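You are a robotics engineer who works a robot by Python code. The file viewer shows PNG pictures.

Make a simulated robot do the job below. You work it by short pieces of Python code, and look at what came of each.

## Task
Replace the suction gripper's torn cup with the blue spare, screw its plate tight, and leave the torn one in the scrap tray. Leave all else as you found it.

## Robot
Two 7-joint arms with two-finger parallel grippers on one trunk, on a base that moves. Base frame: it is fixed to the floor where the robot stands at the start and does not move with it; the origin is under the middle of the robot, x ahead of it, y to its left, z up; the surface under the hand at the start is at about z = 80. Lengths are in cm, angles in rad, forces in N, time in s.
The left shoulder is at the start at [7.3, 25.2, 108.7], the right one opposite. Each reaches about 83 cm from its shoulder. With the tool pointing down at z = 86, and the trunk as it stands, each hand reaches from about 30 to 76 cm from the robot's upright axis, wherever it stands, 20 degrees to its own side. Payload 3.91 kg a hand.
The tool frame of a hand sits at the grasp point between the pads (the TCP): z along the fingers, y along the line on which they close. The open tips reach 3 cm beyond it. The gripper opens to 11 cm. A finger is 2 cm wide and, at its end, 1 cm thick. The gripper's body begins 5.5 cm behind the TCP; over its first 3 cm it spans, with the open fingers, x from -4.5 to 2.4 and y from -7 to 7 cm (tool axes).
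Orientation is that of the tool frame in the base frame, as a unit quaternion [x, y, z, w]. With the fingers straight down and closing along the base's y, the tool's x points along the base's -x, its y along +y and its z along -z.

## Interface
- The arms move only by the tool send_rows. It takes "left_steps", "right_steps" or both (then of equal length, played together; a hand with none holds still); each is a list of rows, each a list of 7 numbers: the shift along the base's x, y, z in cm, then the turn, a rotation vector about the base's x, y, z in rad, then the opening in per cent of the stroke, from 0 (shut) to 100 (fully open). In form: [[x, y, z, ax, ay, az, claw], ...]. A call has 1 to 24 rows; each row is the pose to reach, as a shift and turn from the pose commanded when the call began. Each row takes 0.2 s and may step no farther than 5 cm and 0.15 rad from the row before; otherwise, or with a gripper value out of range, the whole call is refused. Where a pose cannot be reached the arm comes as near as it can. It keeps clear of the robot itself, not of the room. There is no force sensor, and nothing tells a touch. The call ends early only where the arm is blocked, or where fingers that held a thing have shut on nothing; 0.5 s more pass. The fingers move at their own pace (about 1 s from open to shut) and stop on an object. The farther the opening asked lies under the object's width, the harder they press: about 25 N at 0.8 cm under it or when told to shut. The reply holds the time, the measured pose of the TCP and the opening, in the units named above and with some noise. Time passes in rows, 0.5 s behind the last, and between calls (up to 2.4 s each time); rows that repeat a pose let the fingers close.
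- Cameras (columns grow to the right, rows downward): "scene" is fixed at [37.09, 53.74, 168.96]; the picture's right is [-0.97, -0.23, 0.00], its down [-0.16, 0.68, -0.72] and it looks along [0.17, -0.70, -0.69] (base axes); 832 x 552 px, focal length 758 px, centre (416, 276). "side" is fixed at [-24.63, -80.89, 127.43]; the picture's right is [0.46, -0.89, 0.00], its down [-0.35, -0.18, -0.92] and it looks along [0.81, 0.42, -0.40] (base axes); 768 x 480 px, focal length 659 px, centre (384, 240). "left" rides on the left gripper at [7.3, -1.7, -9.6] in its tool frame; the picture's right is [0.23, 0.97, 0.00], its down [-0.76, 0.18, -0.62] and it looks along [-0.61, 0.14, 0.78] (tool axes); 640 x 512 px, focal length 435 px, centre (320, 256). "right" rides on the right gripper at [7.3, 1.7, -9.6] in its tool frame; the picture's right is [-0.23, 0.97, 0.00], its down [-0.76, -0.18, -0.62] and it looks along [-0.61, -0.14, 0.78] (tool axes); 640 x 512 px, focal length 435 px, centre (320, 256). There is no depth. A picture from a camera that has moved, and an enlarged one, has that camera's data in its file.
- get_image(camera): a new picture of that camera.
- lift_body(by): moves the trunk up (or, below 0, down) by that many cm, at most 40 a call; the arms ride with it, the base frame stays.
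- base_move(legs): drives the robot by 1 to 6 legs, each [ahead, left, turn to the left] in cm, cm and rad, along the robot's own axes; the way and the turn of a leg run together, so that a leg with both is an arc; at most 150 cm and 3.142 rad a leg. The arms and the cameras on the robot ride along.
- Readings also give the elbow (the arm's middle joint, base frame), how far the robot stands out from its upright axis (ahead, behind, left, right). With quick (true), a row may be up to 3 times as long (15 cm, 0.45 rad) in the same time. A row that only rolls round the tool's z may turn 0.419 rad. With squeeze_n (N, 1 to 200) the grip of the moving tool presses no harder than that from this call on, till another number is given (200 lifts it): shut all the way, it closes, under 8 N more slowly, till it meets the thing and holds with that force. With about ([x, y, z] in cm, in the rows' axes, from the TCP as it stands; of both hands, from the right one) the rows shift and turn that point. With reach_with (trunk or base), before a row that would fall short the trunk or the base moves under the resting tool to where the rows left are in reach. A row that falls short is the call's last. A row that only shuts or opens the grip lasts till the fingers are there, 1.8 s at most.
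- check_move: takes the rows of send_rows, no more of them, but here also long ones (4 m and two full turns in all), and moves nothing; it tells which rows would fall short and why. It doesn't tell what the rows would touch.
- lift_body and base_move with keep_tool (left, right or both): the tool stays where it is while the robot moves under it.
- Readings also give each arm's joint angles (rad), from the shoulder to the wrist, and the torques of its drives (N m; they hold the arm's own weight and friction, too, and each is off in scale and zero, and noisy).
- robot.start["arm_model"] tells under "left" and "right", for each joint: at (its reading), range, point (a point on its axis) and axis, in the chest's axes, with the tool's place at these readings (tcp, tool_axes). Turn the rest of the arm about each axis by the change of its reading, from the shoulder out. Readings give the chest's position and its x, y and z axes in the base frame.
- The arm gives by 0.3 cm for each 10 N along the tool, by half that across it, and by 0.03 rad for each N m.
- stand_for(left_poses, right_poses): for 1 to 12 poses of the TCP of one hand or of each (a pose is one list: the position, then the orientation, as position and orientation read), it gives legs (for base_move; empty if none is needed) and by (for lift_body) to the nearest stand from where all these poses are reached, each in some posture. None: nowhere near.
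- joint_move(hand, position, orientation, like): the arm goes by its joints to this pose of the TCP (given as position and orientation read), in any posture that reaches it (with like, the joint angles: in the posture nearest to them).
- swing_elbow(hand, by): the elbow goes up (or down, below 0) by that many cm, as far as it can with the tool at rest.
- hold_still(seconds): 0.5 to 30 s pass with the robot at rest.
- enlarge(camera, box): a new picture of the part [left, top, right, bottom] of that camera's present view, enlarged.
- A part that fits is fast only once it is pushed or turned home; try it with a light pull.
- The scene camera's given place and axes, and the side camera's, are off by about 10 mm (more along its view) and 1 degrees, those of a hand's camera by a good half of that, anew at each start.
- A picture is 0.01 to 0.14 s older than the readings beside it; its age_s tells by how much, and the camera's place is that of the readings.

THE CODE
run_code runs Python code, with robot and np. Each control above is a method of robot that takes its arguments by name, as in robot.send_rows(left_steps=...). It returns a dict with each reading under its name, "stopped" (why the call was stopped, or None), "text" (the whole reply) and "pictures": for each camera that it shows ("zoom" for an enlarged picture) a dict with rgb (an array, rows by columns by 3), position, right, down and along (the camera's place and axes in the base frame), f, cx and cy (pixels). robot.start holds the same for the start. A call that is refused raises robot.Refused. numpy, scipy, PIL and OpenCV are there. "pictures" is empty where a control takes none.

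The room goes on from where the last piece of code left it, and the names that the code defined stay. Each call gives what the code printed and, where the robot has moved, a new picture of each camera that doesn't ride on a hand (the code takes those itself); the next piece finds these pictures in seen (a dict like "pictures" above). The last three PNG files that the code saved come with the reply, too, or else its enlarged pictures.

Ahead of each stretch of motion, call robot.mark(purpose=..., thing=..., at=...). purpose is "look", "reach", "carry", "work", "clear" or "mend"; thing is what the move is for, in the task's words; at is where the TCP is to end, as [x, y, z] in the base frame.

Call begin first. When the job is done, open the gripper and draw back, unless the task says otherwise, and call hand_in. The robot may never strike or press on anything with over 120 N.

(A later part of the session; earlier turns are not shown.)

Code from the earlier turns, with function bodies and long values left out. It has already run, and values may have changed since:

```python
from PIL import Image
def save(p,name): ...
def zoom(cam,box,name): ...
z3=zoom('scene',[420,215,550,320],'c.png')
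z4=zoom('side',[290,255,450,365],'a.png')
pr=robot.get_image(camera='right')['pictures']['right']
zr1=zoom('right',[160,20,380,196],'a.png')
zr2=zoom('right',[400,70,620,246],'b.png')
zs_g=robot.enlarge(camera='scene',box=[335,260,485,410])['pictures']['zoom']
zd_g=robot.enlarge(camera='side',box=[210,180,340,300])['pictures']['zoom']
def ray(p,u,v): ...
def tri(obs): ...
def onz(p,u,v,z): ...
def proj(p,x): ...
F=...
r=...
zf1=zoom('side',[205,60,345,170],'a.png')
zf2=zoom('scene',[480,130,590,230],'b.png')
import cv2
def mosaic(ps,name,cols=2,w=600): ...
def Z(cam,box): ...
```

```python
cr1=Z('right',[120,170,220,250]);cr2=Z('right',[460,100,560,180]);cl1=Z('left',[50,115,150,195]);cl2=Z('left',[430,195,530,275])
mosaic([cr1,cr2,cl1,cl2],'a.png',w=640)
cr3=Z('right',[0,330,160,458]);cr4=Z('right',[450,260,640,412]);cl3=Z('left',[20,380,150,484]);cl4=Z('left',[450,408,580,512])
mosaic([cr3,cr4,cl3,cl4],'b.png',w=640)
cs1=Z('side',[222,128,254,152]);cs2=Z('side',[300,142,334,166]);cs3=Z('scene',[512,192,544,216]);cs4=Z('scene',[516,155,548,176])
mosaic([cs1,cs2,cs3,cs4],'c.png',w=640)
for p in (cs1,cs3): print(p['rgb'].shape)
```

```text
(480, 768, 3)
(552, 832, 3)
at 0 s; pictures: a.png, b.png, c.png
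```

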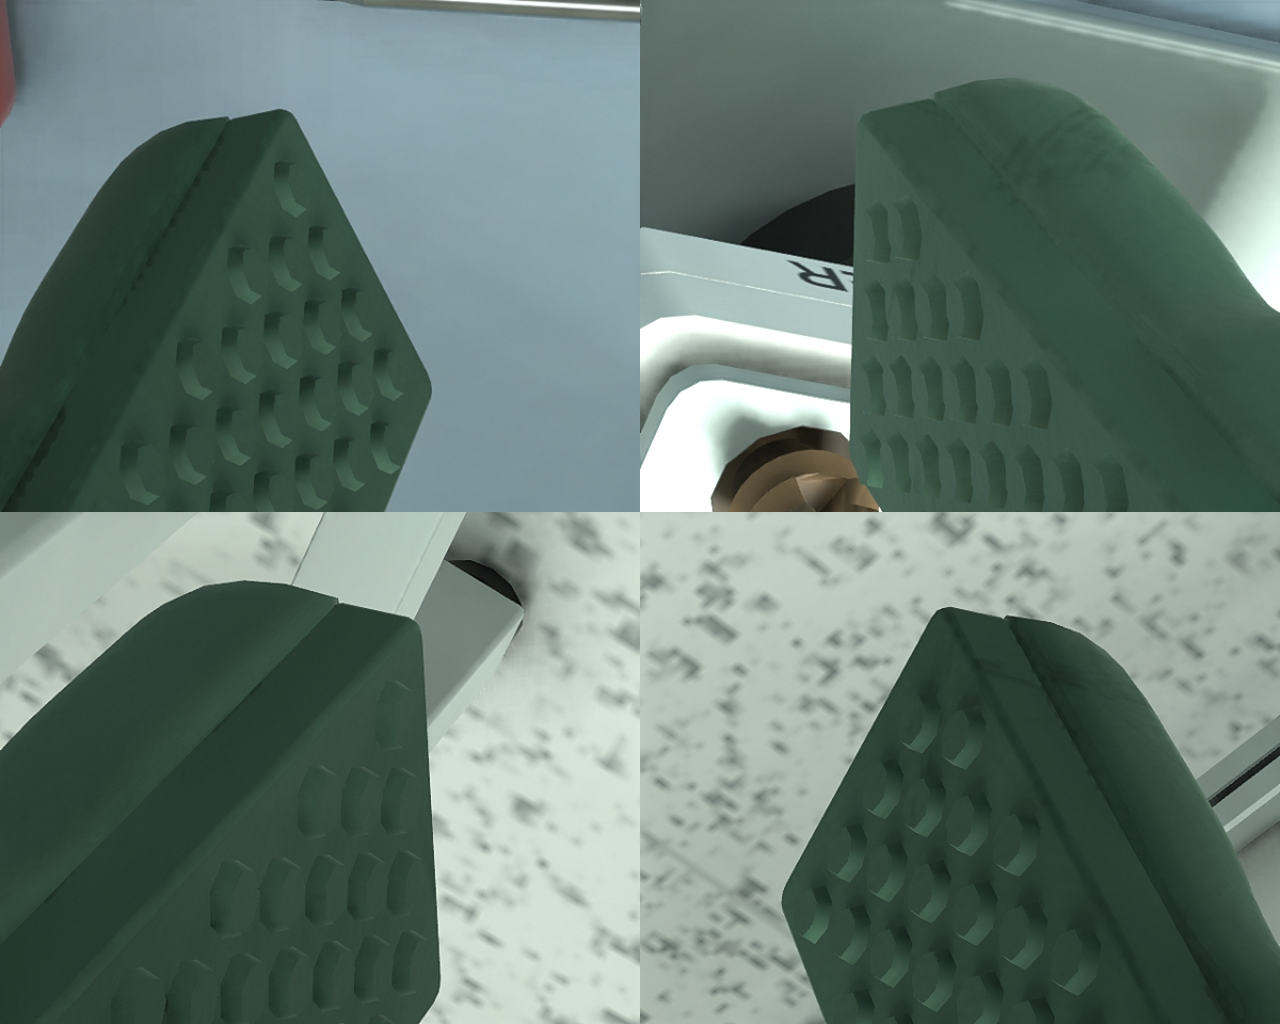

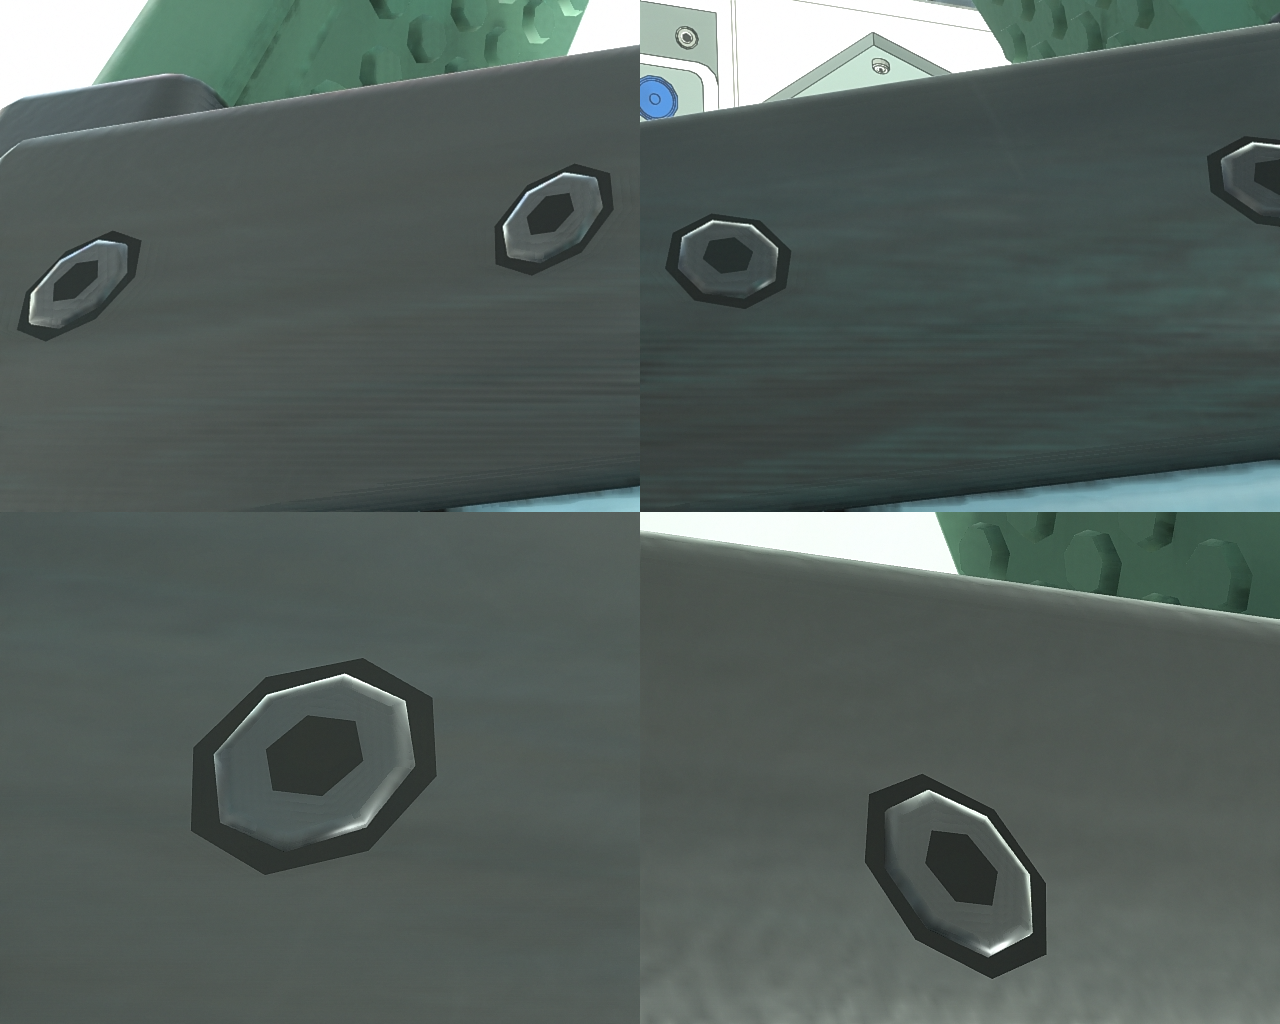

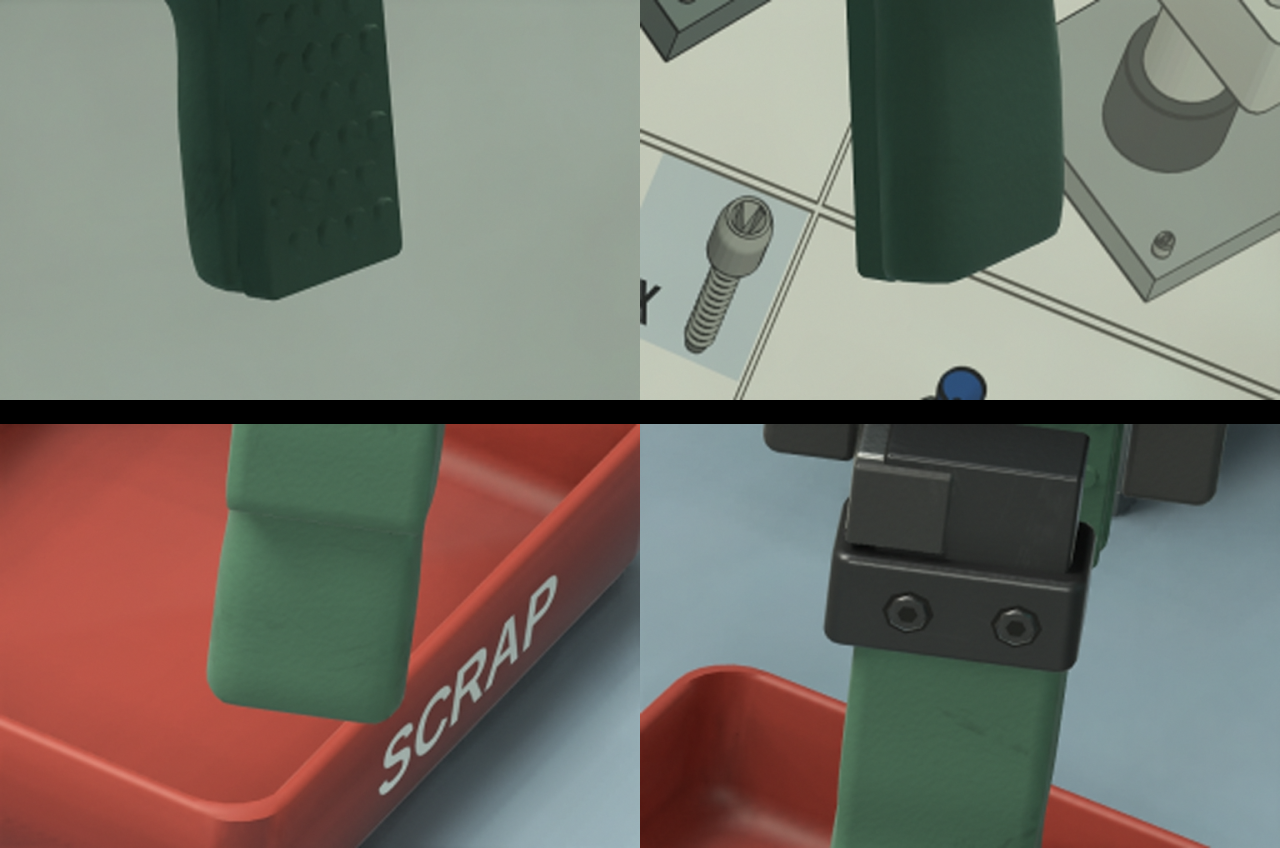

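```python
from scipy.spatial.transform import Rotation as Rot
from scipy.optimize import least_squares
S0=robot.start
def orth(M):
    u,s,vt=np.linalg.svd(M);return u@vt
def camR(p): return orth(np.array([p['right'],p['down'],p['along']]).T)
NOM={'scene':(np.array(z3['position']),camR(z3)),'side':(np.array(z4['position']),camR(z4)),
 'left':(np.array([7.3,-1.7,-9.6]),orth(np.array([[.2272,.9739,0],[-.7607,.1775,-.6243],[-.608,.1418,.7812]]).T)),
 'right':(np.array([7.3,1.7,-9.6]),orth(np.array([[-.2272,.9739,0],[-.7607,-.1775,-.6243],[-.608,-.1418,.7812]]).T))}
def pose(r,h): return np.array(r[h+'_position'],float),Rot.from_quat(r[h+'_orientation']).as_matrix()
SH={}  # shots: (id,hand)->(pos,R,width)
def shot(i,r):
    for h in ('left','right'): SH[(i,h)]=pose(r,h)+(r[h+'_gripper_width'],)
shot(0,S0)
OBS=[] # (cam, shot, name, xn, yn, sigma)
def ob(cam,sh,p,name,u,v,s=1.5,sc=1.0):
    OBS.append((cam,sh,name,(u*sc-p['cx'])/p['f'],(v*sc-p['cy'])/p['f'],max(s*sc/p['f'],2.5e-4)))
cn={id(z3):'scene',id(zs_g):'scene',id(z4):'side',id(zd_g):'side',id(zr1):'right',id(zr2):'right'}
for k,o in F.items():
    for p,u,v in o: ob(cn[id(p)],0,p,k,u,v)
# tool points: ('T',hand,kind,sx,sy)
def T(h,kind,a,b): return ('T',h,kind,a,b)
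ob('right',0,cr1,T('right','pad',1,-1),290,108,4);ob('right',0,cr1,T('right','pad',-1,-1),434,387,4)
ob('right',0,cr2,T('right','pad',1,1),218,114,4)
ob('right',0,zr2,T('right','pad',-1,1),271,283,4)
ob('left',0,cl1,T('left','pad',1,-1),420,107,4);ob('left',0,cl1,T('left','pad',-1,-1),441,477,4)
ob('left',0,cl2,T('left','pad',1,1),300,93,4);ob('left',0,cl2,T('left','pad',-1,1),139,389,4)
ob('side',0,cs1,T('right','pad',1,1),274,301,3,1.2);ob('side',0,cs1,T('right','pad',-1,1),403,253,3,1.2);ob('side',0,cs2,T('right','pad',1,-1),217,275,3,1.2)
ob('right',0,cr3,T('right','rail',1,-1),76,280,2);ob('right',0,cr3,T('right','rail',0,-1),550.5,214,2)
ob('right',0,cr4,T('right','rail',0,1),88,255,2);ob('right',0,cr4,T('right','rail',1,1),637,176,4)
ob('left',0,cl3,T('left','rail',0,-1),314.5,243.5,2);ob('left',0,cl4,T('left','rail',0,1),321.5,356,2)
for a,b,u,v in [(1,1,174,58),(0,1,236,65),(0,-1,391,81),(1,-1,457,88)]: ob('side',0,zf1,T('right','rail',a,b),u,v)
ob('side',0,zf1,T('right','brk',1,-1),581,145);ob('side',0,zf1,T('right','brk',-1,-1),604,140)
ob('scene',0,cs4,T('right','brk',-1,1),267,189,2,1.3);ob('scene',0,cs4,T('right','brk',1,1),375.5,204,2,1.3)
G0=np.array([1.0,0.0,3.0, 2.3,2.3,4.3,-6.7, 0.5,2.0,-4.3]);GS=np.array([.05,.04,.06,.3,1,1,1,.3,.5,1])
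def toolpt(G,kind,a,b,w):
    if kind=='pad': return np.array([a*G[0],b*(w/2+G[1]),G[2]])
    if kind=='rail': return np.array([G[3],b*G[4+a],G[6]])
    if kind=='brk': return np.array([a*G[7],b*(w/2+G[8]),G[9]])
LEVEL=[['hole1','hole2','hc1','hc2','hc3','hc4'],['bolt1','bolt2'],['cupFR','cupFL','cupNL'],['bNR','bNL','bFR']]
PT={k:tri(o)[0] for k,o in F.items()}
CAL={}
def BA(verbose=True):
    global CAL,G,SHF
    names=sorted({o[2] for o in OBS if isinstance(o[2],str)})
    shs=sorted({(o[1],o[0]) for o in OBS if o[0] in('left','right')}|{(o[1],o[2][1]) for o in OBS if not isinstance(o[2],str)})
    cams=['scene','side','left','right']
    def unpack(x):
        C={c:(NOM[c][0]+x[6*i:6*i+3],NOM[c][1]@Rot.from_rotvec(x[6*i+3:6*i+6]).as_matrix()) for i,c in enumerate(cams)}
        G=x[24:34];k=34
        H={s:(SH[s][0]+x[k+6*i:k+6*i+3],Rot.from_rotvec(x[k+6*i+3:k+6*i+6]).as_matrix()@SH[s][1],SH[s][2]) for i,s in enumerate(shs)};k+=6*len(shs)
        P={n:x[k+3*i:k+3*i+3] for i,n in enumerate(names)}
        return C,G,H,P
    sig=np.concatenate([[1.]*3+[.0175]*3]*2+[[.5]*3+[.009]*3]*2+[GS]+[[.05]*3+[.0015]*3]*len(shs))
    x0=np.concatenate([np.zeros(24),G0,np.zeros(6*len(shs))]+[PT[n] for n in names])
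    def res(x):
        C,G,H,P=unpack(x);out=[]
        for cam,sh,n,xn,yn,s in OBS:
            if isinstance(n,str):
                X=P[n]
                if n[:2] in('L:','R:'):
                    hp,hR,w=H[(sh,'left' if n[0]=='L' else 'right')];X=hp+hR@X
            else:
                hp,hR,w=H[(sh,n[1])];X=hp+hR@toolpt(G,*n[2:],w)
            cp,cR=C[cam]
            if cam in('left','right'):
                hp,hR,w=H[(sh,cam)];cp=hp+hR@cp;cR=hR@cR
            d=cR.T@(X-cp);out+=[(d[0]/d[2]-xn)/s,(d[1]/d[2]-yn)/s]
        for L in LEVEL:
            zs=[P[n][2] for n in L if n in P];out+=list((np.array(zs)-np.mean(zs))/.015)
        return np.concatenate([out,(x[:len(sig)]-x0[:len(sig)])/sig,(x[len(sig):]-x0[len(sig):])/30])
    s=least_squares(res,x0,loss='soft_l1',f_scale=2.5,x_scale='jac')
    CAL,G,SHF,P=unpack(s.x);PT.update(P)
    sd=np.sqrt(np.diag(np.linalg.inv(s.jac.T@s.jac)))
    e=s.fun[:2*len(OBS)].reshape(-1,2)
    print('rms',np.sqrt((e**2).mean()))
    for o,ee in zip(OBS,e):
        if np.abs(ee).max()>3: print('  bad',o[:3],ee)
    if verbose:
        for i,c in enumerate(cams): print(c,s.x[6*i:6*i+6],sd[6*i:6*i+6])
        print('G',G)
        for i,n in enumerate(names): print(n,P[n],sd[len(sig)+3*i:len(sig)+3*i+3])
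BA()
print(S0['left_orientation'],S0['left_position'])
```

```text
rms 0.3519470407179549
scene [-1.118 -0.938 -0.727  0.007  0.007  0.004] [0.287 0.548 0.423 0.002 0.003 0.003]
side [-0.112  0.166  0.572 -0.003  0.005 -0.004] [0.404 0.326 0.307 0.004 0.003 0.003]
left [-0.23   0.611  0.775  0.003  0.005 -0.005] [0.067 0.015 0.094 0.005 0.002 0.001]
right [-0.068 -0.219 -0.665 -0.008 -0.001 -0.005] [0.072 0.018 0.1   0.004 0.002 0.001]
G [ 0.957  0.044  2.999  2.334  2.502  4.553 -6.372  0.547  1.597 -4.836]
bFR [ 55.268 -27.009  81.269] [0.19  0.097 0.181]
bNL [ 52.093 -13.005  81.268] [0.169 0.146 0.181]
bNR [ 47.467 -23.515  81.271] [0.145 0.099 0.181]
bolt1 [ 44.658 -33.134  80.657] [0.14  0.082 0.177]
bolt2 [ 39.666 -44.416  80.659] [0.132 0.101 0.177]
cupFL [ 57.053 -16.61   90.937] [0.166 0.134 0.143]
cupFR [ 53.462 -24.766  90.936] [0.141 0.09  0.142]
cupNL [ 53.947 -15.24   90.938] [0.152 0.137 0.143]
hc1 [ 41.885 -33.251  81.657] [0.129 0.076 0.169]
hc2 [ 37.927 -42.296  81.654] [0.126 0.092 0.169]
hc3 [ 42.414 -44.298  81.654] [0.133 0.1   0.169]
hc4 [ 46.413 -35.223  81.655] [0.142 0.082 0.169]
hhole [ 52.763 -33.114  83.261] [0.155 0.082 0.174]
hole1 [ 41.85  -39.5    81.657] [0.13  0.085 0.169]
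hole2 [ 40.85  -41.777  81.657] [0.129 0.091 0.169]
screwR [ 52.828 -22.006  89.557] [0.144 0.102 0.153]
spare_top [ 43.163 -36.482  84.101] [0.123 0.077 0.161]
tip [ 47.727 -51.349  80.637] [0.15  0.133 0.187]
[0.0, 1.0, 0.0, 0.0] [42.35, 38.4, 104.4]
at 0 s; pictures: none, as the robot has not moved
```

```python
ST=S0
def fix(p,cam,r=None):
    r=r or ST
    cp,cR=CAL[cam]
    if cam in('left','right'):
        hp,hR=pose(r,cam);cp=hp+hR@cp;cR=hR@cR
    q=dict(p);q.update(position=cp,right=cR[:,0],down=cR[:,1],along=cR[:,2],cam=cam);return q
sc=fix(S0['pictures']['scene'],'scene');sd=fix(S0['pictures']['side'],'side');rc=fix(pr,'right')
U=PT['bNL']-PT['bNR'];U[2]=0;U/=np.linalg.norm(U);V=np.array([U[1],-U[0],0]);ZZ=np.array([0,0,1.])
CEN=(PT['cupFR']+PT['cupNL'])/2
def uv(x): return np.array([(x-CEN)@U,(x-CEN)@V,x[2]])
print(U,V,CEN,np.arctan2(V[1],V[0]))
def pr_(n,x): print(n,x,'uv',uv(x))
for n,(p,u,v,z) in {'edge1':(sc,340,548,80.1),'edge2':(sc,600,245,80.1),'farL':(sc,86,404,80.1),'nearL':(sd,127,224,80.1),'edge3':(sd,420,476,80.1),'faredge':(sd,640,325,80.1),
 'cardL':(sc,203,456,80.1),'cardR':(sc,392,282,80.1),'cardR2':(sd,368,271,80.1),'beaker':(sd,458,276,80.1),'phones':(sd,670,440,80.1)}.items(): pr_(n,onz(p,u,v,z))
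pr_('cardtopR',tri([(sc,312,119),(sd,438,100)])[0]);pr_('beakertop',tri([(sc,377,152),(sd,463,181)])[0])
t2=fix(zf2,'scene')
for a,b in [((100,380),(473,320)),((292,209),(548,359)),((529,303),(498,388)),((338,488),(421,343))]: pr_('tray',tri([(t2,*a),(sd,*b)])[0])
a=fix(zs_g,'scene');b=fix(zd_g,'side')
for n,x,y in [('bar1',(452,190),(316,126)),('bar2',(438,206),(304,119)),('bar3',(372,148),(404,111)),('bar4',(356,162),(391,105))]: pr_(n,tri([(a,*x),(b,*y)])[0])
for n,x,y in [('plateholeFR',(437,117),(452,173)),('plateholeNR',(506,152),(377,193))]: pr_(n,tri([(a,*x),(b,*y)])[0])
q=fix(zr1,'right');q4=fix(z4,'side');q3=fix(z3,'scene')
root=tri([(q,306,443),(q4,418,204)]);print(root)
for n,u,v in [('end',616,460),('wide1',505,402),('wide2',505,508),('col1',335,404),('col2',335,488),('neck1',380,409),('neck2',378,487)]: pr_(n,onz(q,u,v,81.7))
AM=S0['arm_model']
def fk_chest(h,q,full=False):
    m=AM[h];R=np.eye(3);t=np.zeros(3);pts=[]
    for i in range(7):
        a=np.array(m['axis'][i]);a/=np.linalg.norm(a);p=np.array(m['point'][i])
        pts.append(R@p+t)
        Ri=Rot.from_rotvec(a*(q[i]-m['at'][i])).as_matrix()
        t=t+R@(p-Ri@p);R=R@Ri
    out=(R@np.array(m['tcp'])+t,R@orth(np.array(m['tool_axes']).T))
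    return out+(pts,) if full else out
def chest(r): return np.array(r['chest position']),orth(np.array(r['chest axes']).T)
def fk(h,r):
    cp,cR=chest(r);p,R=fk_chest(h,r[h+'_joint angles']);return cp+cR@p,cR@R
for h in('left','right'): print(fk(h,S0))
```

```text
[0.403 0.915 0.   ] [ 0.915 -0.403  0.   ] [ 53.704 -20.003  90.937] -0.4146273202744163
edge1 [54.632 11.77  80.1  ] uv [ 29.454 -11.951  80.1  ]
edge2 [ 26.433 -52.275  80.1  ] uv [-40.524 -11.96   80.1  ]
farL [96.338 -0.925 80.1  ] uv [34.636 31.335 80.1  ]
nearL [56.784 15.99  80.1  ] uv [ 34.184 -11.681  80.1  ]
edge3 [ 22.285 -60.935  80.1  ] uv [-50.121 -12.268  80.1  ]
faredge [ 63.216 -76.387  80.1  ] uv [-47.775  31.419  80.1  ]
cardL [76.436  3.364 80.1  ] uv [30.545 11.392 80.1  ]
cardR [ 59.836 -35.004  80.1  ] uv [-11.259  11.655  80.1  ]
cardR2 [ 60.442 -34.378  80.1  ] uv [-10.443  11.957  80.1  ]
beaker [ 65.618 -48.104  80.1  ] uv [-20.92   22.225  80.1  ]
phones [ 39.546 -82.594  80.1  ] uv [-62.991  12.256  80.1  ]
cardtopR [ 73.088 -40.369 106.386] uv [-10.832  25.945 106.386]
beakertop [ 65.358 -48.176  96.356] uv [-21.091  22.016  96.356]
tray [ 49.057 -56.623  82.979] uv [-35.39   10.498  82.979]
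tray [ 44.249 -67.847  82.988] uv [-47.6    10.619  82.988]
tray [ 35.765 -64.302  83.009] uv [-47.772   1.426  83.009]
tray [ 40.683 -52.782  82.971] uv [-35.247   1.286  82.971]
bar1 [ 51.747 -19.551  90.746] uv [-0.375 -1.973 90.746]
bar2 [ 52.114 -18.659  90.729] uv [ 0.589 -1.997 90.729]
bar3 [ 55.293 -21.228  90.515] uv [-0.481  1.947 90.515]
bar4 [ 55.697 -20.332  90.499] uv [ 0.502  1.957 90.499]
plateholeFR [ 53.467 -24.728  89.196] uv [-4.42   1.686 89.196]
plateholeNR [ 50.366 -23.403  89.227] uv [-4.457 -1.686 89.227]
(array([ 50.225, -41.542,  81.215]), [0.0, 0.0])
end [ 52.856 -31.644  81.7  ] uv [-10.996   3.913  81.7  ]
wide1 [ 50.006 -34.781  81.7  ] uv [-15.016   2.568  81.7  ]
wide2 [ 53.835 -35.583  81.7  ] uv [-14.207   6.396  81.7  ]
col1 [ 48.866 -40.094  81.7  ] uv [-20.337   3.665  81.7  ]
col2 [ 51.813 -40.976  81.7  ] uv [-19.958   6.718  81.7  ]
neck1 [ 49.354 -38.737  81.7  ] uv [-18.899   3.565  81.7  ]
neck2 [ 52.096 -39.561  81.7  ] uv [-18.549   6.407  81.7  ]
(array([ 42.31 ,  38.393, 104.385]), array([[-1.   , -0.003, -0.001],
       [-0.003,  1.   ,  0.001],
       [ 0.001,  0.001, -1.   ]]))
(array([ 39.043, -33.215, 108.421]), array([[-1.   ,  0.001,  0.001],
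       [ 0.001,  1.   , -0.001],
       [-0.001, -0.001, -1.   ]]))
at 0 s; pictures: none, as the robot has not moved
```

```python
tip0=PT['tip'].copy();root0=root[0];D=(root0-tip0);print(np.linalg.norm(D));D/=np.linalg.norm(D);print(D)
def projN(p,X):
    d=X-p['position'];z=d@p['along']
    return p['cx']+p['f']*(d@p['right'])/z,p['cy']+p['f']*(d@p['down'])/z
def rect(p,o,ex,ey,xr,yr,s,grid=1.0):
    xs=np.arange(xr[0],xr[1],1/s);ys=np.arange(yr[0],yr[1],1/s)
    X=o+xs[None,:,None]*ex+ys[:,None,None]*ey
    u,v=projN(p,X);im=cv2.remap(p['rgb'],(u-.5).astype(np.float32),(v-.5).astype(np.float32),cv2.INTER_CUBIC)
    if grid:
        ov=im.copy()
        for g in np.arange(np.ceil(xr[0]/grid)*grid,xr[1],grid):
            k=int(round((g-xr[0])*s));cv2.line(ov,(k,0),(k,im.shape[0]),(255,0,0) if abs(g)<1e-6 else (255,255,0),1);cv2.putText(im,'%g'%round(g,2),(k+2,12),0,.4,(255,0,0));cv2.putText(ov,'%g'%round(g,2),(k+2,12),0,.4,(255,0,0))
        for g in np.arange(np.ceil(yr[0]/grid)*grid,yr[1],grid):
            k=int(round((g-yr[0])*s));cv2.line(ov,(0,k),(im.shape[1],k),(255,0,0) if abs(g)<1e-6 else (255,255,0),1);cv2.putText(im,'%g'%round(g,2),(2,k-2),0,.4,(255,0,0));cv2.putText(ov,'%g'%round(g,2),(2,k-2),0,.4,(255,0,0))
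        im=cv2.addWeighted(im,.6,ov,.4,0)
    return im
def look(cam,X,half,r=None):
    base={'scene':(758,416,276,832,552),'side':(659,384,240,768,480),'left':(435.2,320,256,640,512),'right':(435.2,320,256,640,512)}[cam]
    p=fix({'f':base[0],'cx':base[1],'cy':base[2]},cam,r);c=proj(p,X);h=p['f']*half/((np.array(X)-p['position'])@p['along'])
    w=h*base[3]/base[4]
    c=np.clip(c,[w,h],[base[3]-w,base[4]-h])
    return fix(Z(cam,[c[0]-w,c[1]-h,c[0]+w,c[1]+h]),cam,r)
ims=[]
for cam in('right','side','scene'):
    p=look(cam,root0+5*D,6);e=np.cross(D,root0+5*D-p['position']);e/=np.linalg.norm(e);print(cam,e)
    ims.append(rect(p,root0,D,e,(-1,12),(-2.5,2.5),80,.5))
Image.fromarray(np.vstack(ims)).save('a.png')
```

```text
10.13670465746043
[0.246 0.967 0.057]
right [-0.844  0.243 -0.478]
side [-0.591  0.197 -0.782]
scene [-0.877  0.248 -0.412]
at 0 s; pictures: a.png
```

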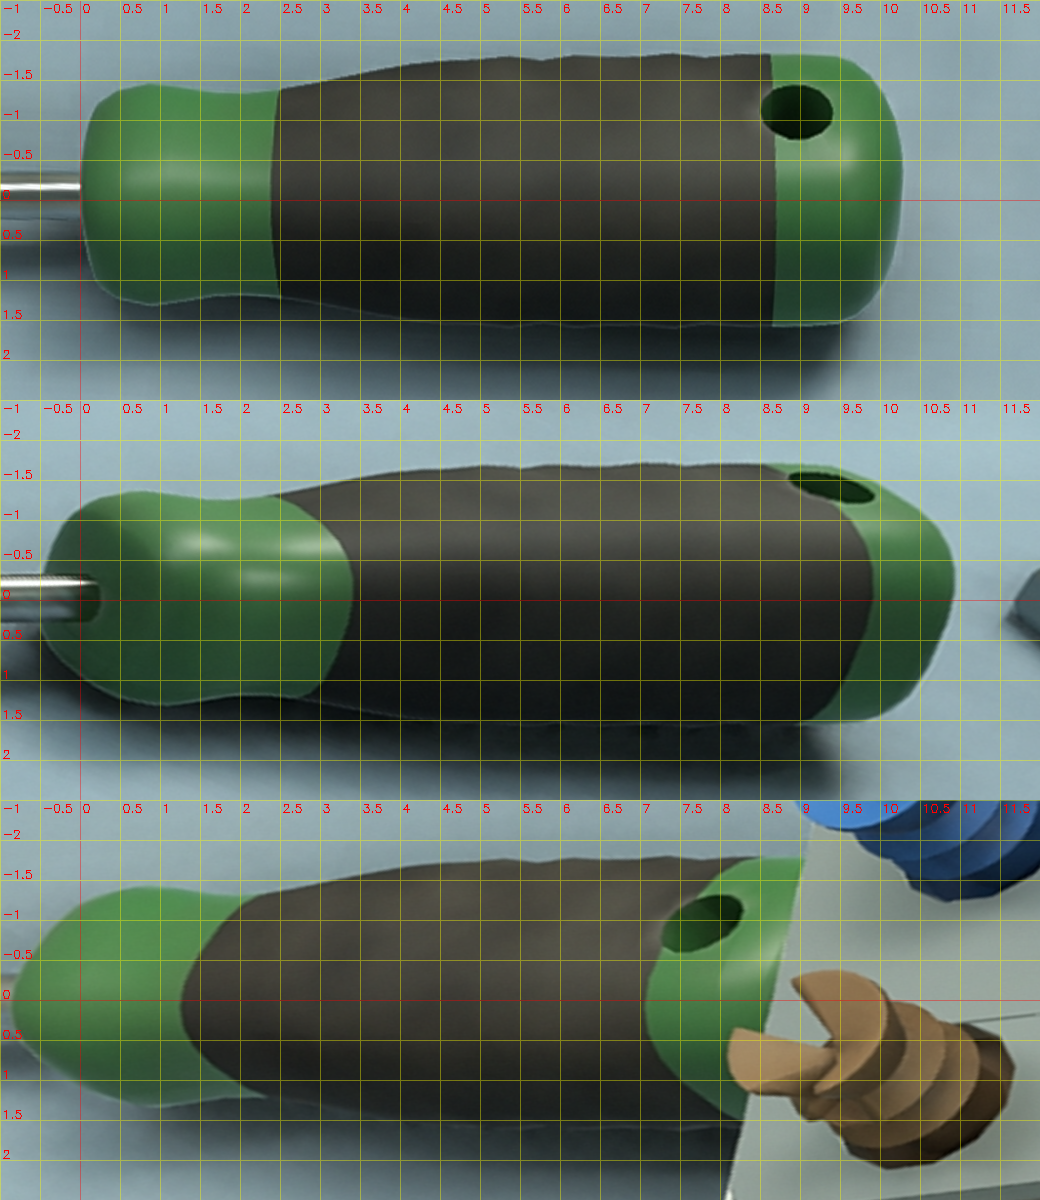

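```python
def Rz(a): return Rot.from_rotvec([0,0,a]).as_matrix()
def Rv(v): return Rot.from_rotvec(v).as_matrix()
DOWN=np.diag([-1.,1,-1]);HEAD=np.arctan2(V[1],V[0])
def frame(x,z):
    z=z/np.linalg.norm(z);x=x-z*(x@z);x/=np.linalg.norm(x);return np.array([x,np.cross(z,x),z]).T
def ik(h,p,R,ch,q0):
    cp,cR=ch;rg=np.array(AM[h]['range'])
    def f(q):
        a,b=fk_chest(h,q);return np.r_[cp+cR@a-p,20*Rot.from_matrix(cR@b@R.T).as_rotvec(),.1*(q-q0)]
    s=least_squares(f,np.clip(q0,rg[:,0]+.01,rg[:,1]-.01),bounds=(rg[:,0],rg[:,1]))
    return s.x,np.linalg.norm(s.fun[:6]),cp+cR@fk_chest(h,s.x,True)[2][3]
adv=7
cp,cR=chest(S0);ch=(Rz(HEAD)@cp+adv*V,Rz(HEAD)@cR)
def W(u,v,z): return np.array([CEN[0],CEN[1],0])+u*U+v*V+z*ZZ
q=np.array(S0['right_joint angles'])
phi=np.radians(50);dH=U*np.cos(phi)+ZZ*np.sin(phi);zH=U*np.sin(phi)-ZZ*np.cos(phi)
HP=W(-10,-4,105)
for n,p,R in [('pick',root0+1.75*D+2*ZZ,frame(-D,-ZZ)),('hand',HP,frame(-dH,zH)),('screw',W(2.2,0,93),Rz(HEAD+np.pi/2)@DOWN),('plate',W(0,0,93),Rz(HEAD)@DOWN),('spare',PT['spare_top']+ZZ,Rz(HEAD)@DOWN),('tray',W(-41,6,85),Rz(HEAD)@DOWN),('screw-',W(2.2,0,93),Rz(HEAD-np.pi/2)@DOWN)]:
    q,e,el=ik('right',p,R,ch,q);print(n,q,round(e,2),el)
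q=np.array(S0['left_joint angles'])
for n,p,R in [('hand',HP+5*dH+2*zH,frame(-V,-dH)),('over',W(2.2,0,110),Rz(HEAD)@DOWN),('screw',W(-2.2,0,106),Rz(HEAD)@DOWN)]:
    q,e,el=ik('left',p,R,ch,q);print(n,q,round(e,2),el)
```

```text
pick [-1.152  2.566  1.551  1.591  1.47  -1.481 -0.716] 0.25 [ 23.504 -54.971 105.123]
hand [-1.152  2.351  1.987  1.986  1.958 -1.095 -0.407] 0.0 [ 17.376 -58.95  106.874]
screw [-0.993  2.566  1.571  1.963  1.569 -1.16  -0.175] 12.79 [ 23.671 -55.043 109.866]
plate [-0.985  2.566  1.571  1.95   1.583 -1.21   1.38 ] 11.21 [ 23.66  -55.039 110.115]
spare [-0.999  2.46   1.388  1.94   1.539 -1.411  1.258] 0.0 [ 20.763 -57.126 109.075]
tray [-1.008  2.177  1.392  1.515  1.596 -1.416  0.547] 0.0 [ 12.187 -60.974 108.676]
screw- [-0.993  2.566  1.571  1.963  1.569 -1.16   2.967] 12.79 [ 23.67  -55.043 109.868]
hand [-0.71   2.566  1.57   1.887  2.071 -0.935  1.276] 1.37 [ 55.156  20.271 118.066]
over [-0.585  2.566  1.571  1.77   1.974 -1.515  1.227] 6.31 [ 53.87   20.837 121.5  ]
screw [-0.672  2.566  1.571  1.853  1.892 -1.376  1.297] 8.74 [ 54.809  20.424 119.121]
at 0 s; pictures: none, as the robot has not moved
```

```python
def path(h,q0,q1,ch,n=8):
    for s in np.linspace(0,1,n+1):
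        p,R,pts=fk_chest(h,q0+(q1-q0)*s,True);print('   ',ch[0]+ch[1]@p,uv(ch[0]+ch[1]@p),(ch[1]@R)[:,2],ch[0]+ch[1]@pts[3])
for adv in (3,7):
    ch=(Rz(HEAD)@cp+adv*V,Rz(HEAD)@cR)
    qq=np.array([1.7,.8,-1.2,1.7,1.3,-1.4,0])
    for n,p,R in [('pre',root0+1.75*D+16*ZZ,frame(-D,-ZZ)),('pick',root0+1.75*D+2*ZZ,frame(-D,-ZZ)),('hand',HP,frame(-dH,zH)),('screw',W(2.2,0,93),Rz(HEAD+np.pi/2)@DOWN),('plate',W(0,0,93),Rz(HEAD)@DOWN),('spare',PT['spare_top']+ZZ,Rz(HEAD)@DOWN),('tray',W(-41,6,85),Rz(HEAD)@DOWN)]:
        q,e,el=ik('right',p,R,ch,qq);print(n,q,round(e,2),el)
        if n=='pre': path('right',np.array(S0['right_joint angles']),q,ch)
    qq=np.array([2.2,.6,-1.4,1.7,1.7,-1.6,1])
    for n,p,R in [('hand',HP+15*dH+2*zH,frame(-V,-dH)),('over',W(2.2,0,110),Rz(HEAD)@DOWN),('screw',W(-2.2,0,106),Rz(HEAD)@DOWN)]:
        q,e,el=ik('left',p,R,ch,qq);print(n,q,round(e,2),el)
        if n=='hand': path('left',np.array(S0['left_joint angles']),q,ch)
def PQ(p,R): return [float(x) for x in p]+[float(x) for x in Rot.from_matrix(R).as_quat()]
print(robot.stand_for(left_poses=[PQ(W(-2.2,0,106),Rz(HEAD)@DOWN),PQ(HP+5*dH+2*zH,frame(-V,-dH))],right_poses=[PQ(W(2.2,0,93),Rz(HEAD+np.pi/2)@DOWN),PQ(W(-41,6,85),Rz(HEAD)@DOWN),PQ(HP,frame(-dH,zH))])['text'])
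```

```text
pre [ 2.06   0.453 -1.255  1.366  1.467 -1.851 -0.844] 0.0 [ 22.988 -50.797 108.108]
    [ 25.1   -47.337 108.421] [-36.541 -15.169 108.421] [ 0.    -0.001 -1.   ] [ -5.098 -53.62  128.673]
    [ 22.637 -54.639 108.209] [-44.216 -14.482 108.209] [ 0.132  0.072 -0.989] [-10.475 -55.826 122.935]
    [ 21.255 -59.48  105.039] [-49.204 -13.796 105.039] [ 0.228  0.167 -0.959] [-12.623 -57.622 115.869]
    [ 22.598 -61.414 100.249] [-50.433 -11.788 100.249] [ 0.277  0.275 -0.921] [-11.207 -58.977 108.855]
    [ 26.931 -60.391  95.709] [-47.752  -8.235  95.709] [ 0.268  0.374 -0.888] [ -6.538 -59.718 103.264]
    [ 33.255 -56.794  92.898] [-41.912  -3.896  92.898] [ 0.204  0.428 -0.88 ] [  0.503 -59.557 100.165]
    [ 40.03  -51.439  92.389] [-34.281   0.148  92.389] [ 0.108  0.399 -0.911] [  8.656 -58.171 100.094]
    [ 46.007 -45.435  93.989] [-26.378   3.2    93.989] [ 0.025  0.257 -0.966] [ 16.553 -55.294 102.964]
    [ 50.656 -39.848  97.314] [-19.392   5.205  97.314] [ 0. -0. -1.] [ 22.988 -50.797 108.108]
pick [ 1.857  0.473 -1.363  1.377  1.336 -1.617 -0.861] 0.0 [ 21.839 -50.884 101.595]
hand [ 1.768  0.614 -0.84   1.826  1.798 -1.354 -0.435] 0.0 [ 17.502 -54.219 101.045]
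screw [ 2.021 -0.023 -1.327  1.203  1.4   -1.767 -0.372] 0.0 [ 31.099 -37.245 106.505]
plate [ 1.966  0.03  -1.251  1.276  1.339 -1.827  1.193] 0.0 [ 30.372 -38.921 104.893]
spare [ 1.749  0.603 -1.234  1.777  1.306 -1.75   1.1  ] 0.0 [ 17.828 -53.473  99.394]
tray [ 1.795  0.825 -1.191  1.304  1.329 -1.655  0.429] 0.0 [ 11.969 -57.476 102.128]
hand [ 2.258  0.537 -1.13   1.618  2.011 -1.427  1.206] 0.0 [ 52.454  20.473 114.413]
    [ 56.938  16.887 104.385] [ 35.066 -11.902 104.385] [-0.     0.001 -1.   ] [ 37.887  41.04  125.662]
    [ 58.335  21.171 104.827] [ 39.551 -12.349 104.827] [ 0.034 -0.202 -0.979] [ 35.103  45.877 120.737]
    [ 59.475  22.428 103.703] [ 41.16  -11.812 103.703] [ 0.048 -0.405 -0.913] [ 34.453  48.23  114.451]
    [ 60.778  20.133 102.398] [ 39.584  -9.694 102.398] [ 0.026 -0.581 -0.813] [ 36.159  47.891 108.306]
    [ 61.895  14.584 102.3  ] [ 34.956  -6.437 102.3  ] [-0.039 -0.706 -0.707] [ 39.823  45.021 103.77 ]
    [ 61.954   6.773 104.131] [ 27.831  -3.237 104.131] [-0.134 -0.765 -0.63 ] [ 44.515  40.106 101.952]
    [ 60.105  -1.95  107.638] [ 19.101  -1.414 107.638] [-0.232 -0.757 -0.611] [ 48.987  33.857 103.357]
    [ 56.087 -10.288 111.759] [  9.851  -1.733 111.759] [-0.288 -0.692 -0.663] [ 51.969  27.069 107.788]
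    [ 50.516 -17.317 115.205] [  1.174  -4.    115.205] [-0.259 -0.588 -0.766] [ 52.454  20.473 114.413]
over [ 2.417  0.242 -1.41   1.29   1.806 -1.874  1.108] 0.0 [ 50.281  10.952 119.173]
screw [ 2.359  0.149 -1.439  1.265  1.764 -1.804  1.156] 0.0 [ 49.852   7.74  117.354]
pre [ 2.036  0.529 -1.238  1.569  1.508 -1.868 -0.716] 0.0 [ 24.761 -54.148 107.498]
    [ 28.761 -48.949 108.421] [-36.541 -11.169 108.421] [ 0.    -0.001 -1.   ] [ -1.437 -55.232 128.673]
    [ 26.049 -55.461 107.919] [-43.594 -11.028 107.919] [ 0.111  0.069 -0.991] [ -6.726 -57.323 123.219]
    [ 24.578 -59.534 104.864] [-47.915 -10.733 104.864] [ 0.193  0.162 -0.968] [ -9.    -59.066 116.476]
    [ 25.673 -60.925 100.511] [-48.747  -9.17  100.511] [ 0.235  0.266 -0.935] [ -7.93  -60.442 109.704]
    [ 29.47  -59.682  96.471] [-46.08   -6.196  96.471] [ 0.227  0.359 -0.905] [ -3.755 -61.297 104.173]
    [ 35.061 -56.165  93.973] [-40.608  -2.496  93.973] [ 0.171  0.406 -0.898] [  2.762 -61.374 100.898]
    [ 41.097 -51.059  93.467] [-33.503   0.971  93.467] [ 0.088  0.375 -0.923] [ 10.503 -60.368 100.442]
    [ 46.461 -45.299  94.725] [-26.071   3.56   94.725] [ 0.017  0.24  -0.971] [ 18.217 -58.011 102.815]
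    [ 50.656 -39.848  97.314] [-19.392   5.205  97.314] [ 0. -0. -1.] [ 24.761 -54.148 107.498]
pick [ 1.834  0.554 -1.366  1.579  1.34  -1.63  -0.741] 0.0 [ 23.373 -54.239 101.184]
hand [ 1.75   0.675 -0.838  1.986  1.799 -1.312 -0.333] 0.0 [ 19.402 -56.914 100.947]
screw [ 2.005  0.026 -1.333  1.398  1.428 -1.783 -0.226] 0.0 [ 34.205 -40.362 105.944]
plate [ 1.947  0.076 -1.261  1.464  1.374 -1.846  1.336] 0.0 [ 33.393 -41.906 104.223]
spare [ 1.722  0.657 -1.236  1.94   1.319 -1.762  1.208] 0.0 [ 19.837 -56.045  99.011]
tray [ 1.75   0.941 -1.181  1.515  1.358 -1.655  0.524] 0.0 [ 11.877 -60.387 102.062]
hand [ 2.268  0.593 -1.122  1.777  2.027 -1.387  1.313] 0.0 [ 55.938  20.737 114.595]
    [ 60.599  15.275 104.385] [ 35.066  -7.902 104.385] [-0.     0.001 -1.   ] [ 41.548  39.428 125.662]
    [ 61.525  19.147 104.778] [ 38.983  -8.614 104.778] [ 0.032 -0.196 -0.98 ] [ 38.721  44.19  120.958]
    [ 62.246  19.998 103.837] [ 40.052  -8.297 103.837] [ 0.045 -0.395 -0.917] [ 37.977  46.594 114.905]
    [ 63.089  17.493 102.888] [ 38.1    -6.516 102.888] [ 0.024 -0.57  -0.821] [ 39.544  46.436 108.943]
    [ 63.662  12.04  103.157] [ 33.34   -3.795 103.157] [-0.038 -0.695 -0.718] [ 43.058  43.856 104.49 ]
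    [ 63.131   4.636 105.199] [ 26.349  -1.298 105.199] [-0.131 -0.756 -0.641] [ 47.641  39.303 102.633]
    [ 60.735  -3.451 108.643] [ 17.981  -0.233 108.643] [-0.226 -0.751 -0.621] [ 52.1    33.442 103.894]
    [ 56.304 -11.04  112.399] [  9.25   -1.232 112.399] [-0.282 -0.689 -0.667] [ 55.201  27.021 108.133]
    [ 50.516 -17.317 115.205] [  1.174  -4.    115.205] [-0.259 -0.588 -0.766] [ 55.938  20.737 114.595]
over [ 2.428  0.303 -1.397  1.477  1.864 -1.859  1.244] 0.0 [ 54.299  11.36  119.449]
screw [ 2.369  0.205 -1.429  1.455  1.81  -1.789  1.294] 0.0 [ 54.032   7.937 117.656]
legs: [[7.5, -7.5, 0.0], [0.0, 0.0, -0.262]]
by: 0.0
at 0 s; pictures: scene, side
```

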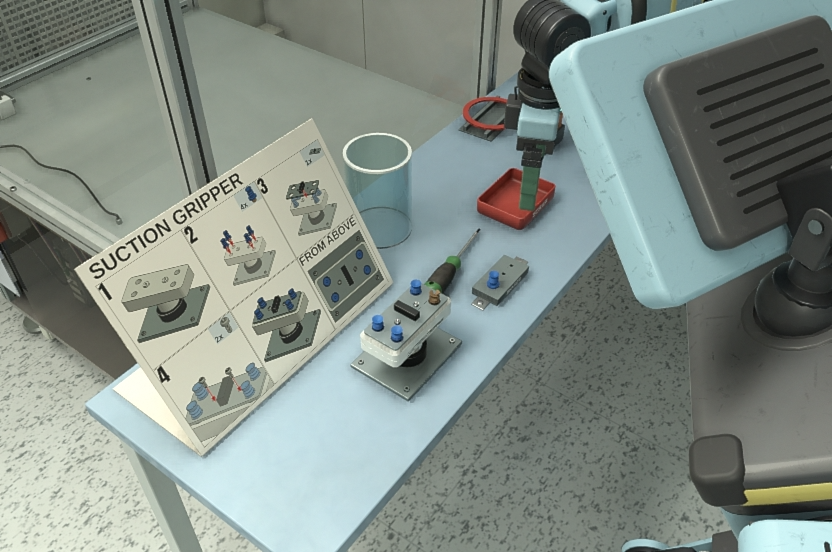

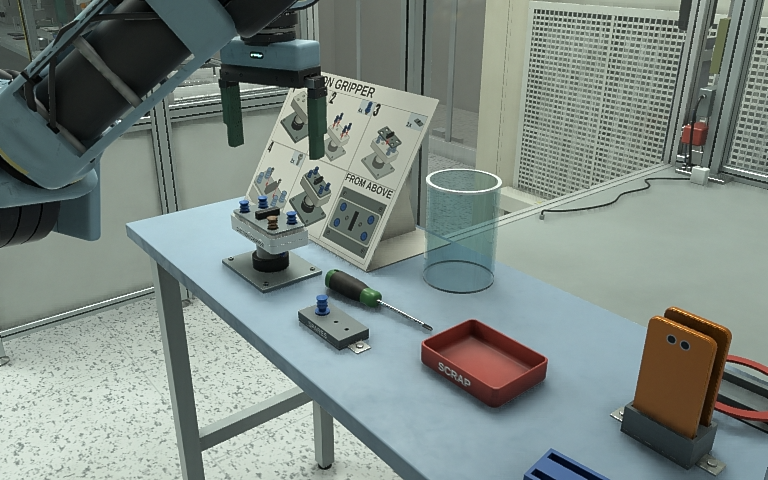

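```python
def L(x): return [float(v) for v in x]
def upd(r,show=True):
    global ST
    ST=r
    if show or r['stopped']:
        print('t',r['time_s'],'stopped',r['stopped'])
        for h in('left','right'): print(' ',h,r[h+'_position'],r[h+'_orientation'],r[h+'_gripper_width'],r[h+'_joint angles'],r[h+'_joint torques'])
    return r
pre=root0+1.75*D+17*ZZ;Rpick=frame(-D,-ZZ)
robot.mark(purpose='reach',thing='screwdriver',at=L(pre))
r=upd(robot.base_move(legs=[[6,-1,-0.415]]));print(r['text'])
shot(1,r);p1=robot.get_image(camera='right')['pictures']['right'];save(p1,'a.png')
v1=[look('right',W(-22,-3,81.6),7),look('right',W(0,0,88),8)];S1=r
if not r['stopped']:
    ch=chest(r)
    q,e,el=ik('right',pre,Rpick,ch,np.array([1.9,.8,-1.3,1.6,1.4,-1.5,-.7]));print(q,e,el)
    r=upd(robot.joint_move(hand='right',position=L(pre),orientation=L(Rot.from_matrix(Rpick).as_quat()),like=L(q)));print(r['text'])
    shot(2,r);p2=robot.get_image(camera='right')['pictures']['right'];save(p2,'b.png');S2=r
mosaic(v1,'c.png',w=640)
```

```text
t 1.7 stopped None
  left [59.66, 16.03, 104.55] [0.204, 0.979, 0.0, -0.001] 11.01 [0.251, 2.124, 0.429, 1.979, 2.094, -1.449, 0.576] [10.89, 11.23, 6.15, -1.91, -0.09, 0.07, -0.02]
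  right [27.85, -48.19, 108.56] [0.205, 0.979, 0.0, 0.002] 11.0 [0.342, 2.208, 0.499, 2.077, 2.232, -1.47, 0.698] [8.11, 9.06, 6.24, -4.22, -0.05, -0.07, 0.02]
time_s: 1.7
left_position: [59.66, 16.03, 104.55]
left_orientation: [0.204, 0.979, 0.0, -0.001]
left_gripper_width: 11.01
left_joint angles: [0.251, 2.124, 0.429, 1.979, 2.094, -1.449, 0.576]
left_joint torques: [10.89, 11.23, 6.15, -1.91, -0.09, 0.07, -0.02]
left_elbow: [40.54, 39.89, 125.73]
right_position: [27.85, -48.19, 108.56]
right_orientation: [0.205, 0.979, 0.0, 0.002]
right_gripper_width: 11.0
right_joint angles: [0.342, 2.208, 0.499, 2.077, 2.232, -1.47, 0.698]
right_joint torques: [8.11, 9.06, 6.24, -4.22, -0.05, -0.07, 0.02]
right_elbow: [-2.35, -54.55, 128.52]
trunk travel left (down, up): [-35.1, 16.3]
robot x, y, heading: [5.18, -2.38, -0.412]
stands out: [47.4, 30.6, 61.0, 59.2]
chest position: [10.58, -4.43, 109.73]
chest axes: [[0.788, -0.3453, -0.5098], [0.4012, 0.916, -0.0002], [0.467, -0.2043, 0.8603]]
[ 2.107  0.527 -1.314  1.512  1.557 -1.828 -0.751] 0.0003341318724212829 [ 24.02  -53.367 109.535]
t 6.5 stopped None
  left [59.51, 15.96, 104.52] [0.204, 0.979, 0.0, 0.0] 11.01 [0.257, 2.124, 0.429, 1.977, 2.096, -1.45, 0.574] [10.05, 11.71, 6.29, -2.09, -0.04, 0.02, -0.05]
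  right [50.71, -39.86, 98.32] [-0.613, 0.79, -0.001, 0.0] 11.0 [2.164, 0.539, -1.391, 1.515, 1.606, -1.778, -0.75] [18.87, -0.8, 8.34, -0.4, 0.05, -0.12, 0.03]
time_s: 6.5
left_position: [59.51, 15.96, 104.52]
left_orientation: [0.204, 0.979, 0.0, 0.0]
left_gripper_width: 11.01
left_joint angles: [0.257, 2.124, 0.429, 1.977, 2.096, -1.45, 0.574]
left_joint torques: [10.05, 11.71, 6.29, -2.09, -0.04, 0.02, -0.05]
left_elbow: [40.48, 40.1, 125.6]
right_position: [50.71, -39.86, 98.32]
right_orientation: [-0.613, 0.79, -0.001, 0.0]
right_gripper_width: 11.0
right_joint angles: [2.164, 0.539, -1.391, 1.515, 1.606, -1.778, -0.75]
right_joint torques: [18.87, -0.8, 8.34, -0.4, 0.05, -0.12, 0.03]
right_elbow: [23.55, -53.75, 110.95]
trunk travel left (down, up): [-35.1, 16.3]
robot x, y, heading: [5.2, -2.39, -0.412]
stands out: [63.6, 30.6, 60.9, 47.1]
chest position: [10.67, -4.47, 109.58]
chest axes: [[0.787, -0.3452, -0.5114], [0.4017, 0.9158, 0.0001], [0.4683, -0.2055, 0.8593]]
at 7 s; pictures: scene, side, a.png, b.png, c.png
```

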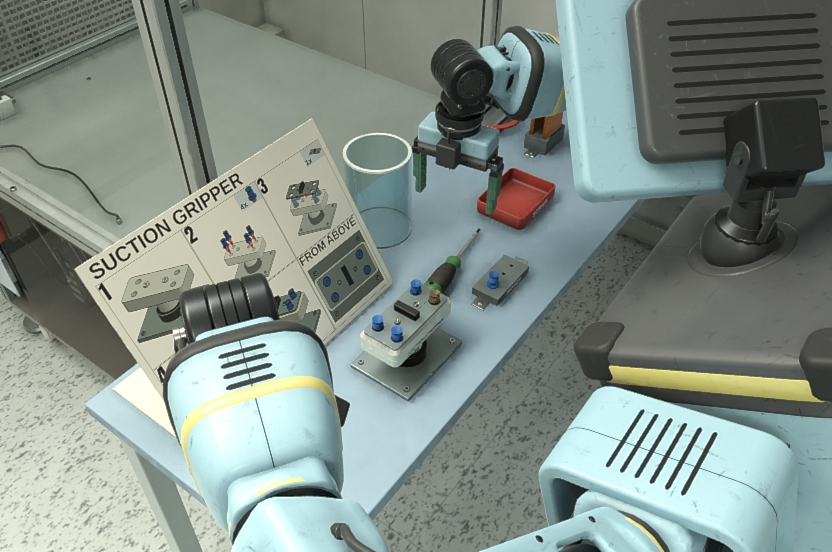

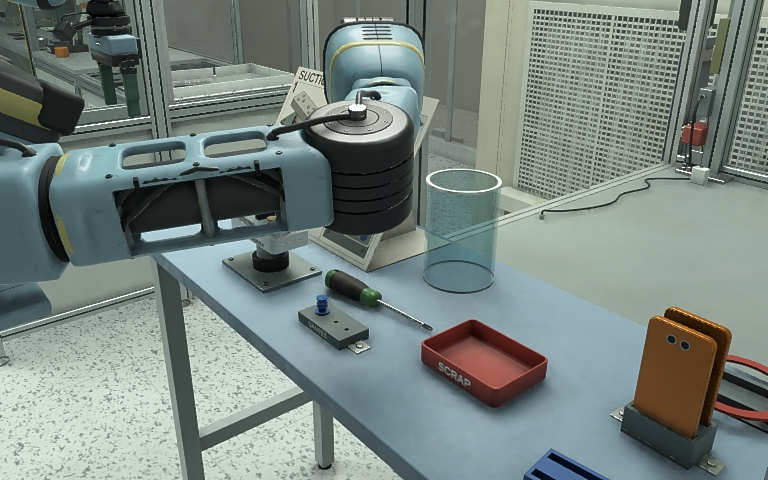

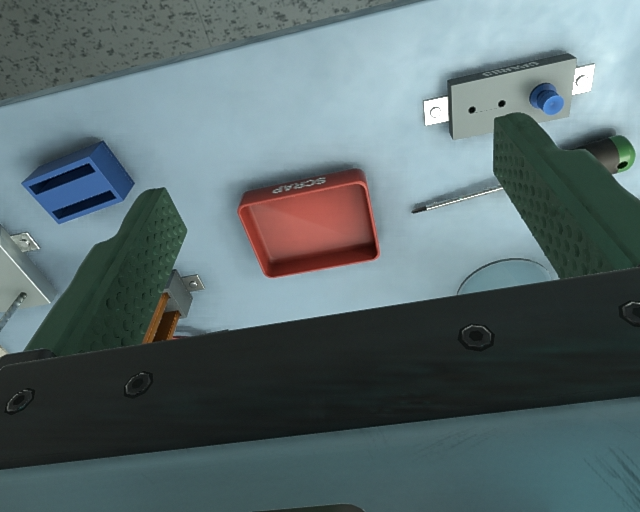

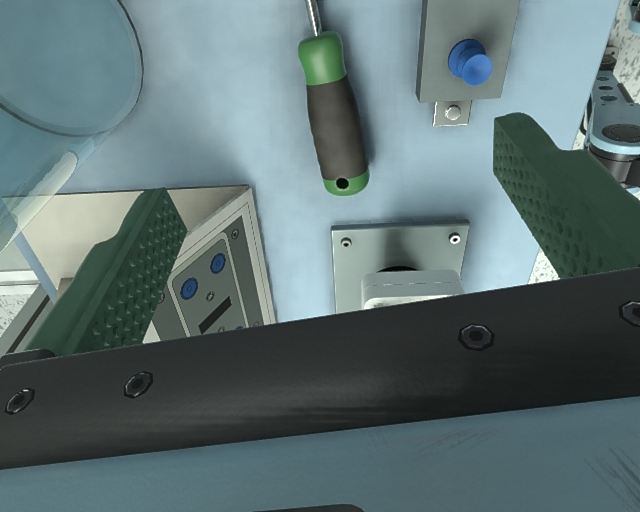

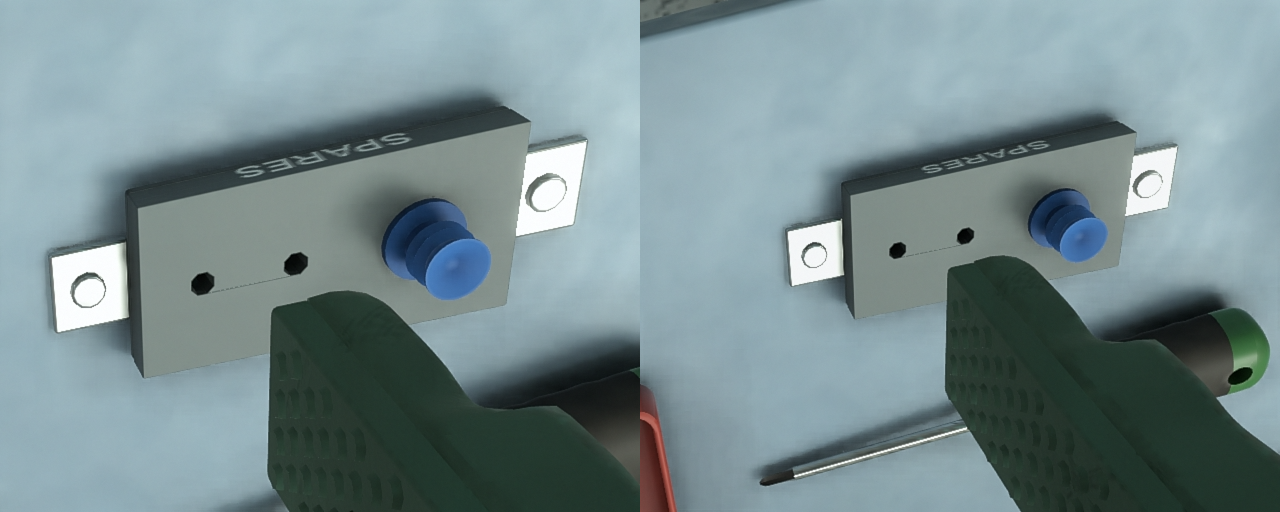

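```python
for p,r in ((pr,S0),(p1,S1),(p2,S2)):
    hp,hR=pose(r,'right');print(hR.T@(p['position']-hp),Rot.from_matrix(hR.T@camR(p)@NOM['right'][1].T).as_rotvec(), fk('right',r)[0]-hp)
for n,u,v in [('hole1',296,263.5),('hole2',203,283),('spare_top',458,269),('bolt1',548,193),('bolt2',89,291.5),('hc1',531,122),('hc2',139,208),('hc3',144,378),('hc4',506,305)]: ob('right',1,v1[0],n,u,v)
ob('right',1,v1[1],'tip',120,484);ob('right',1,v1[1],'hhole',600,376)
v2=[look('right',W(-17,-3,81.6),4.5),look('right',W(-8,1,81.5),7)]
mosaic(v2,'a.png',w=640)
s2=look('scene',pose(ST,'right')[0]+3*ZZ,7);save(s2,'b.png')
s3=look('side',pose(ST,'left')[0]+3*ZZ,7);save(s3,'c.png')
```

```text
[ 7.21  1.76 -9.57] [-0.001 -0.    -0.   ] [ 0.033  0.005 -0.099]
[ 7.154  1.694 -9.447] [-0.001  0.003 -0.001] [ 0.05  -0.055 -0.025]
[ 7.412  1.711 -9.474] [-0.    -0.002  0.001] [ 0.004 -0.044  0.011]
at 7 s; pictures: a.png, b.png, c.png
```

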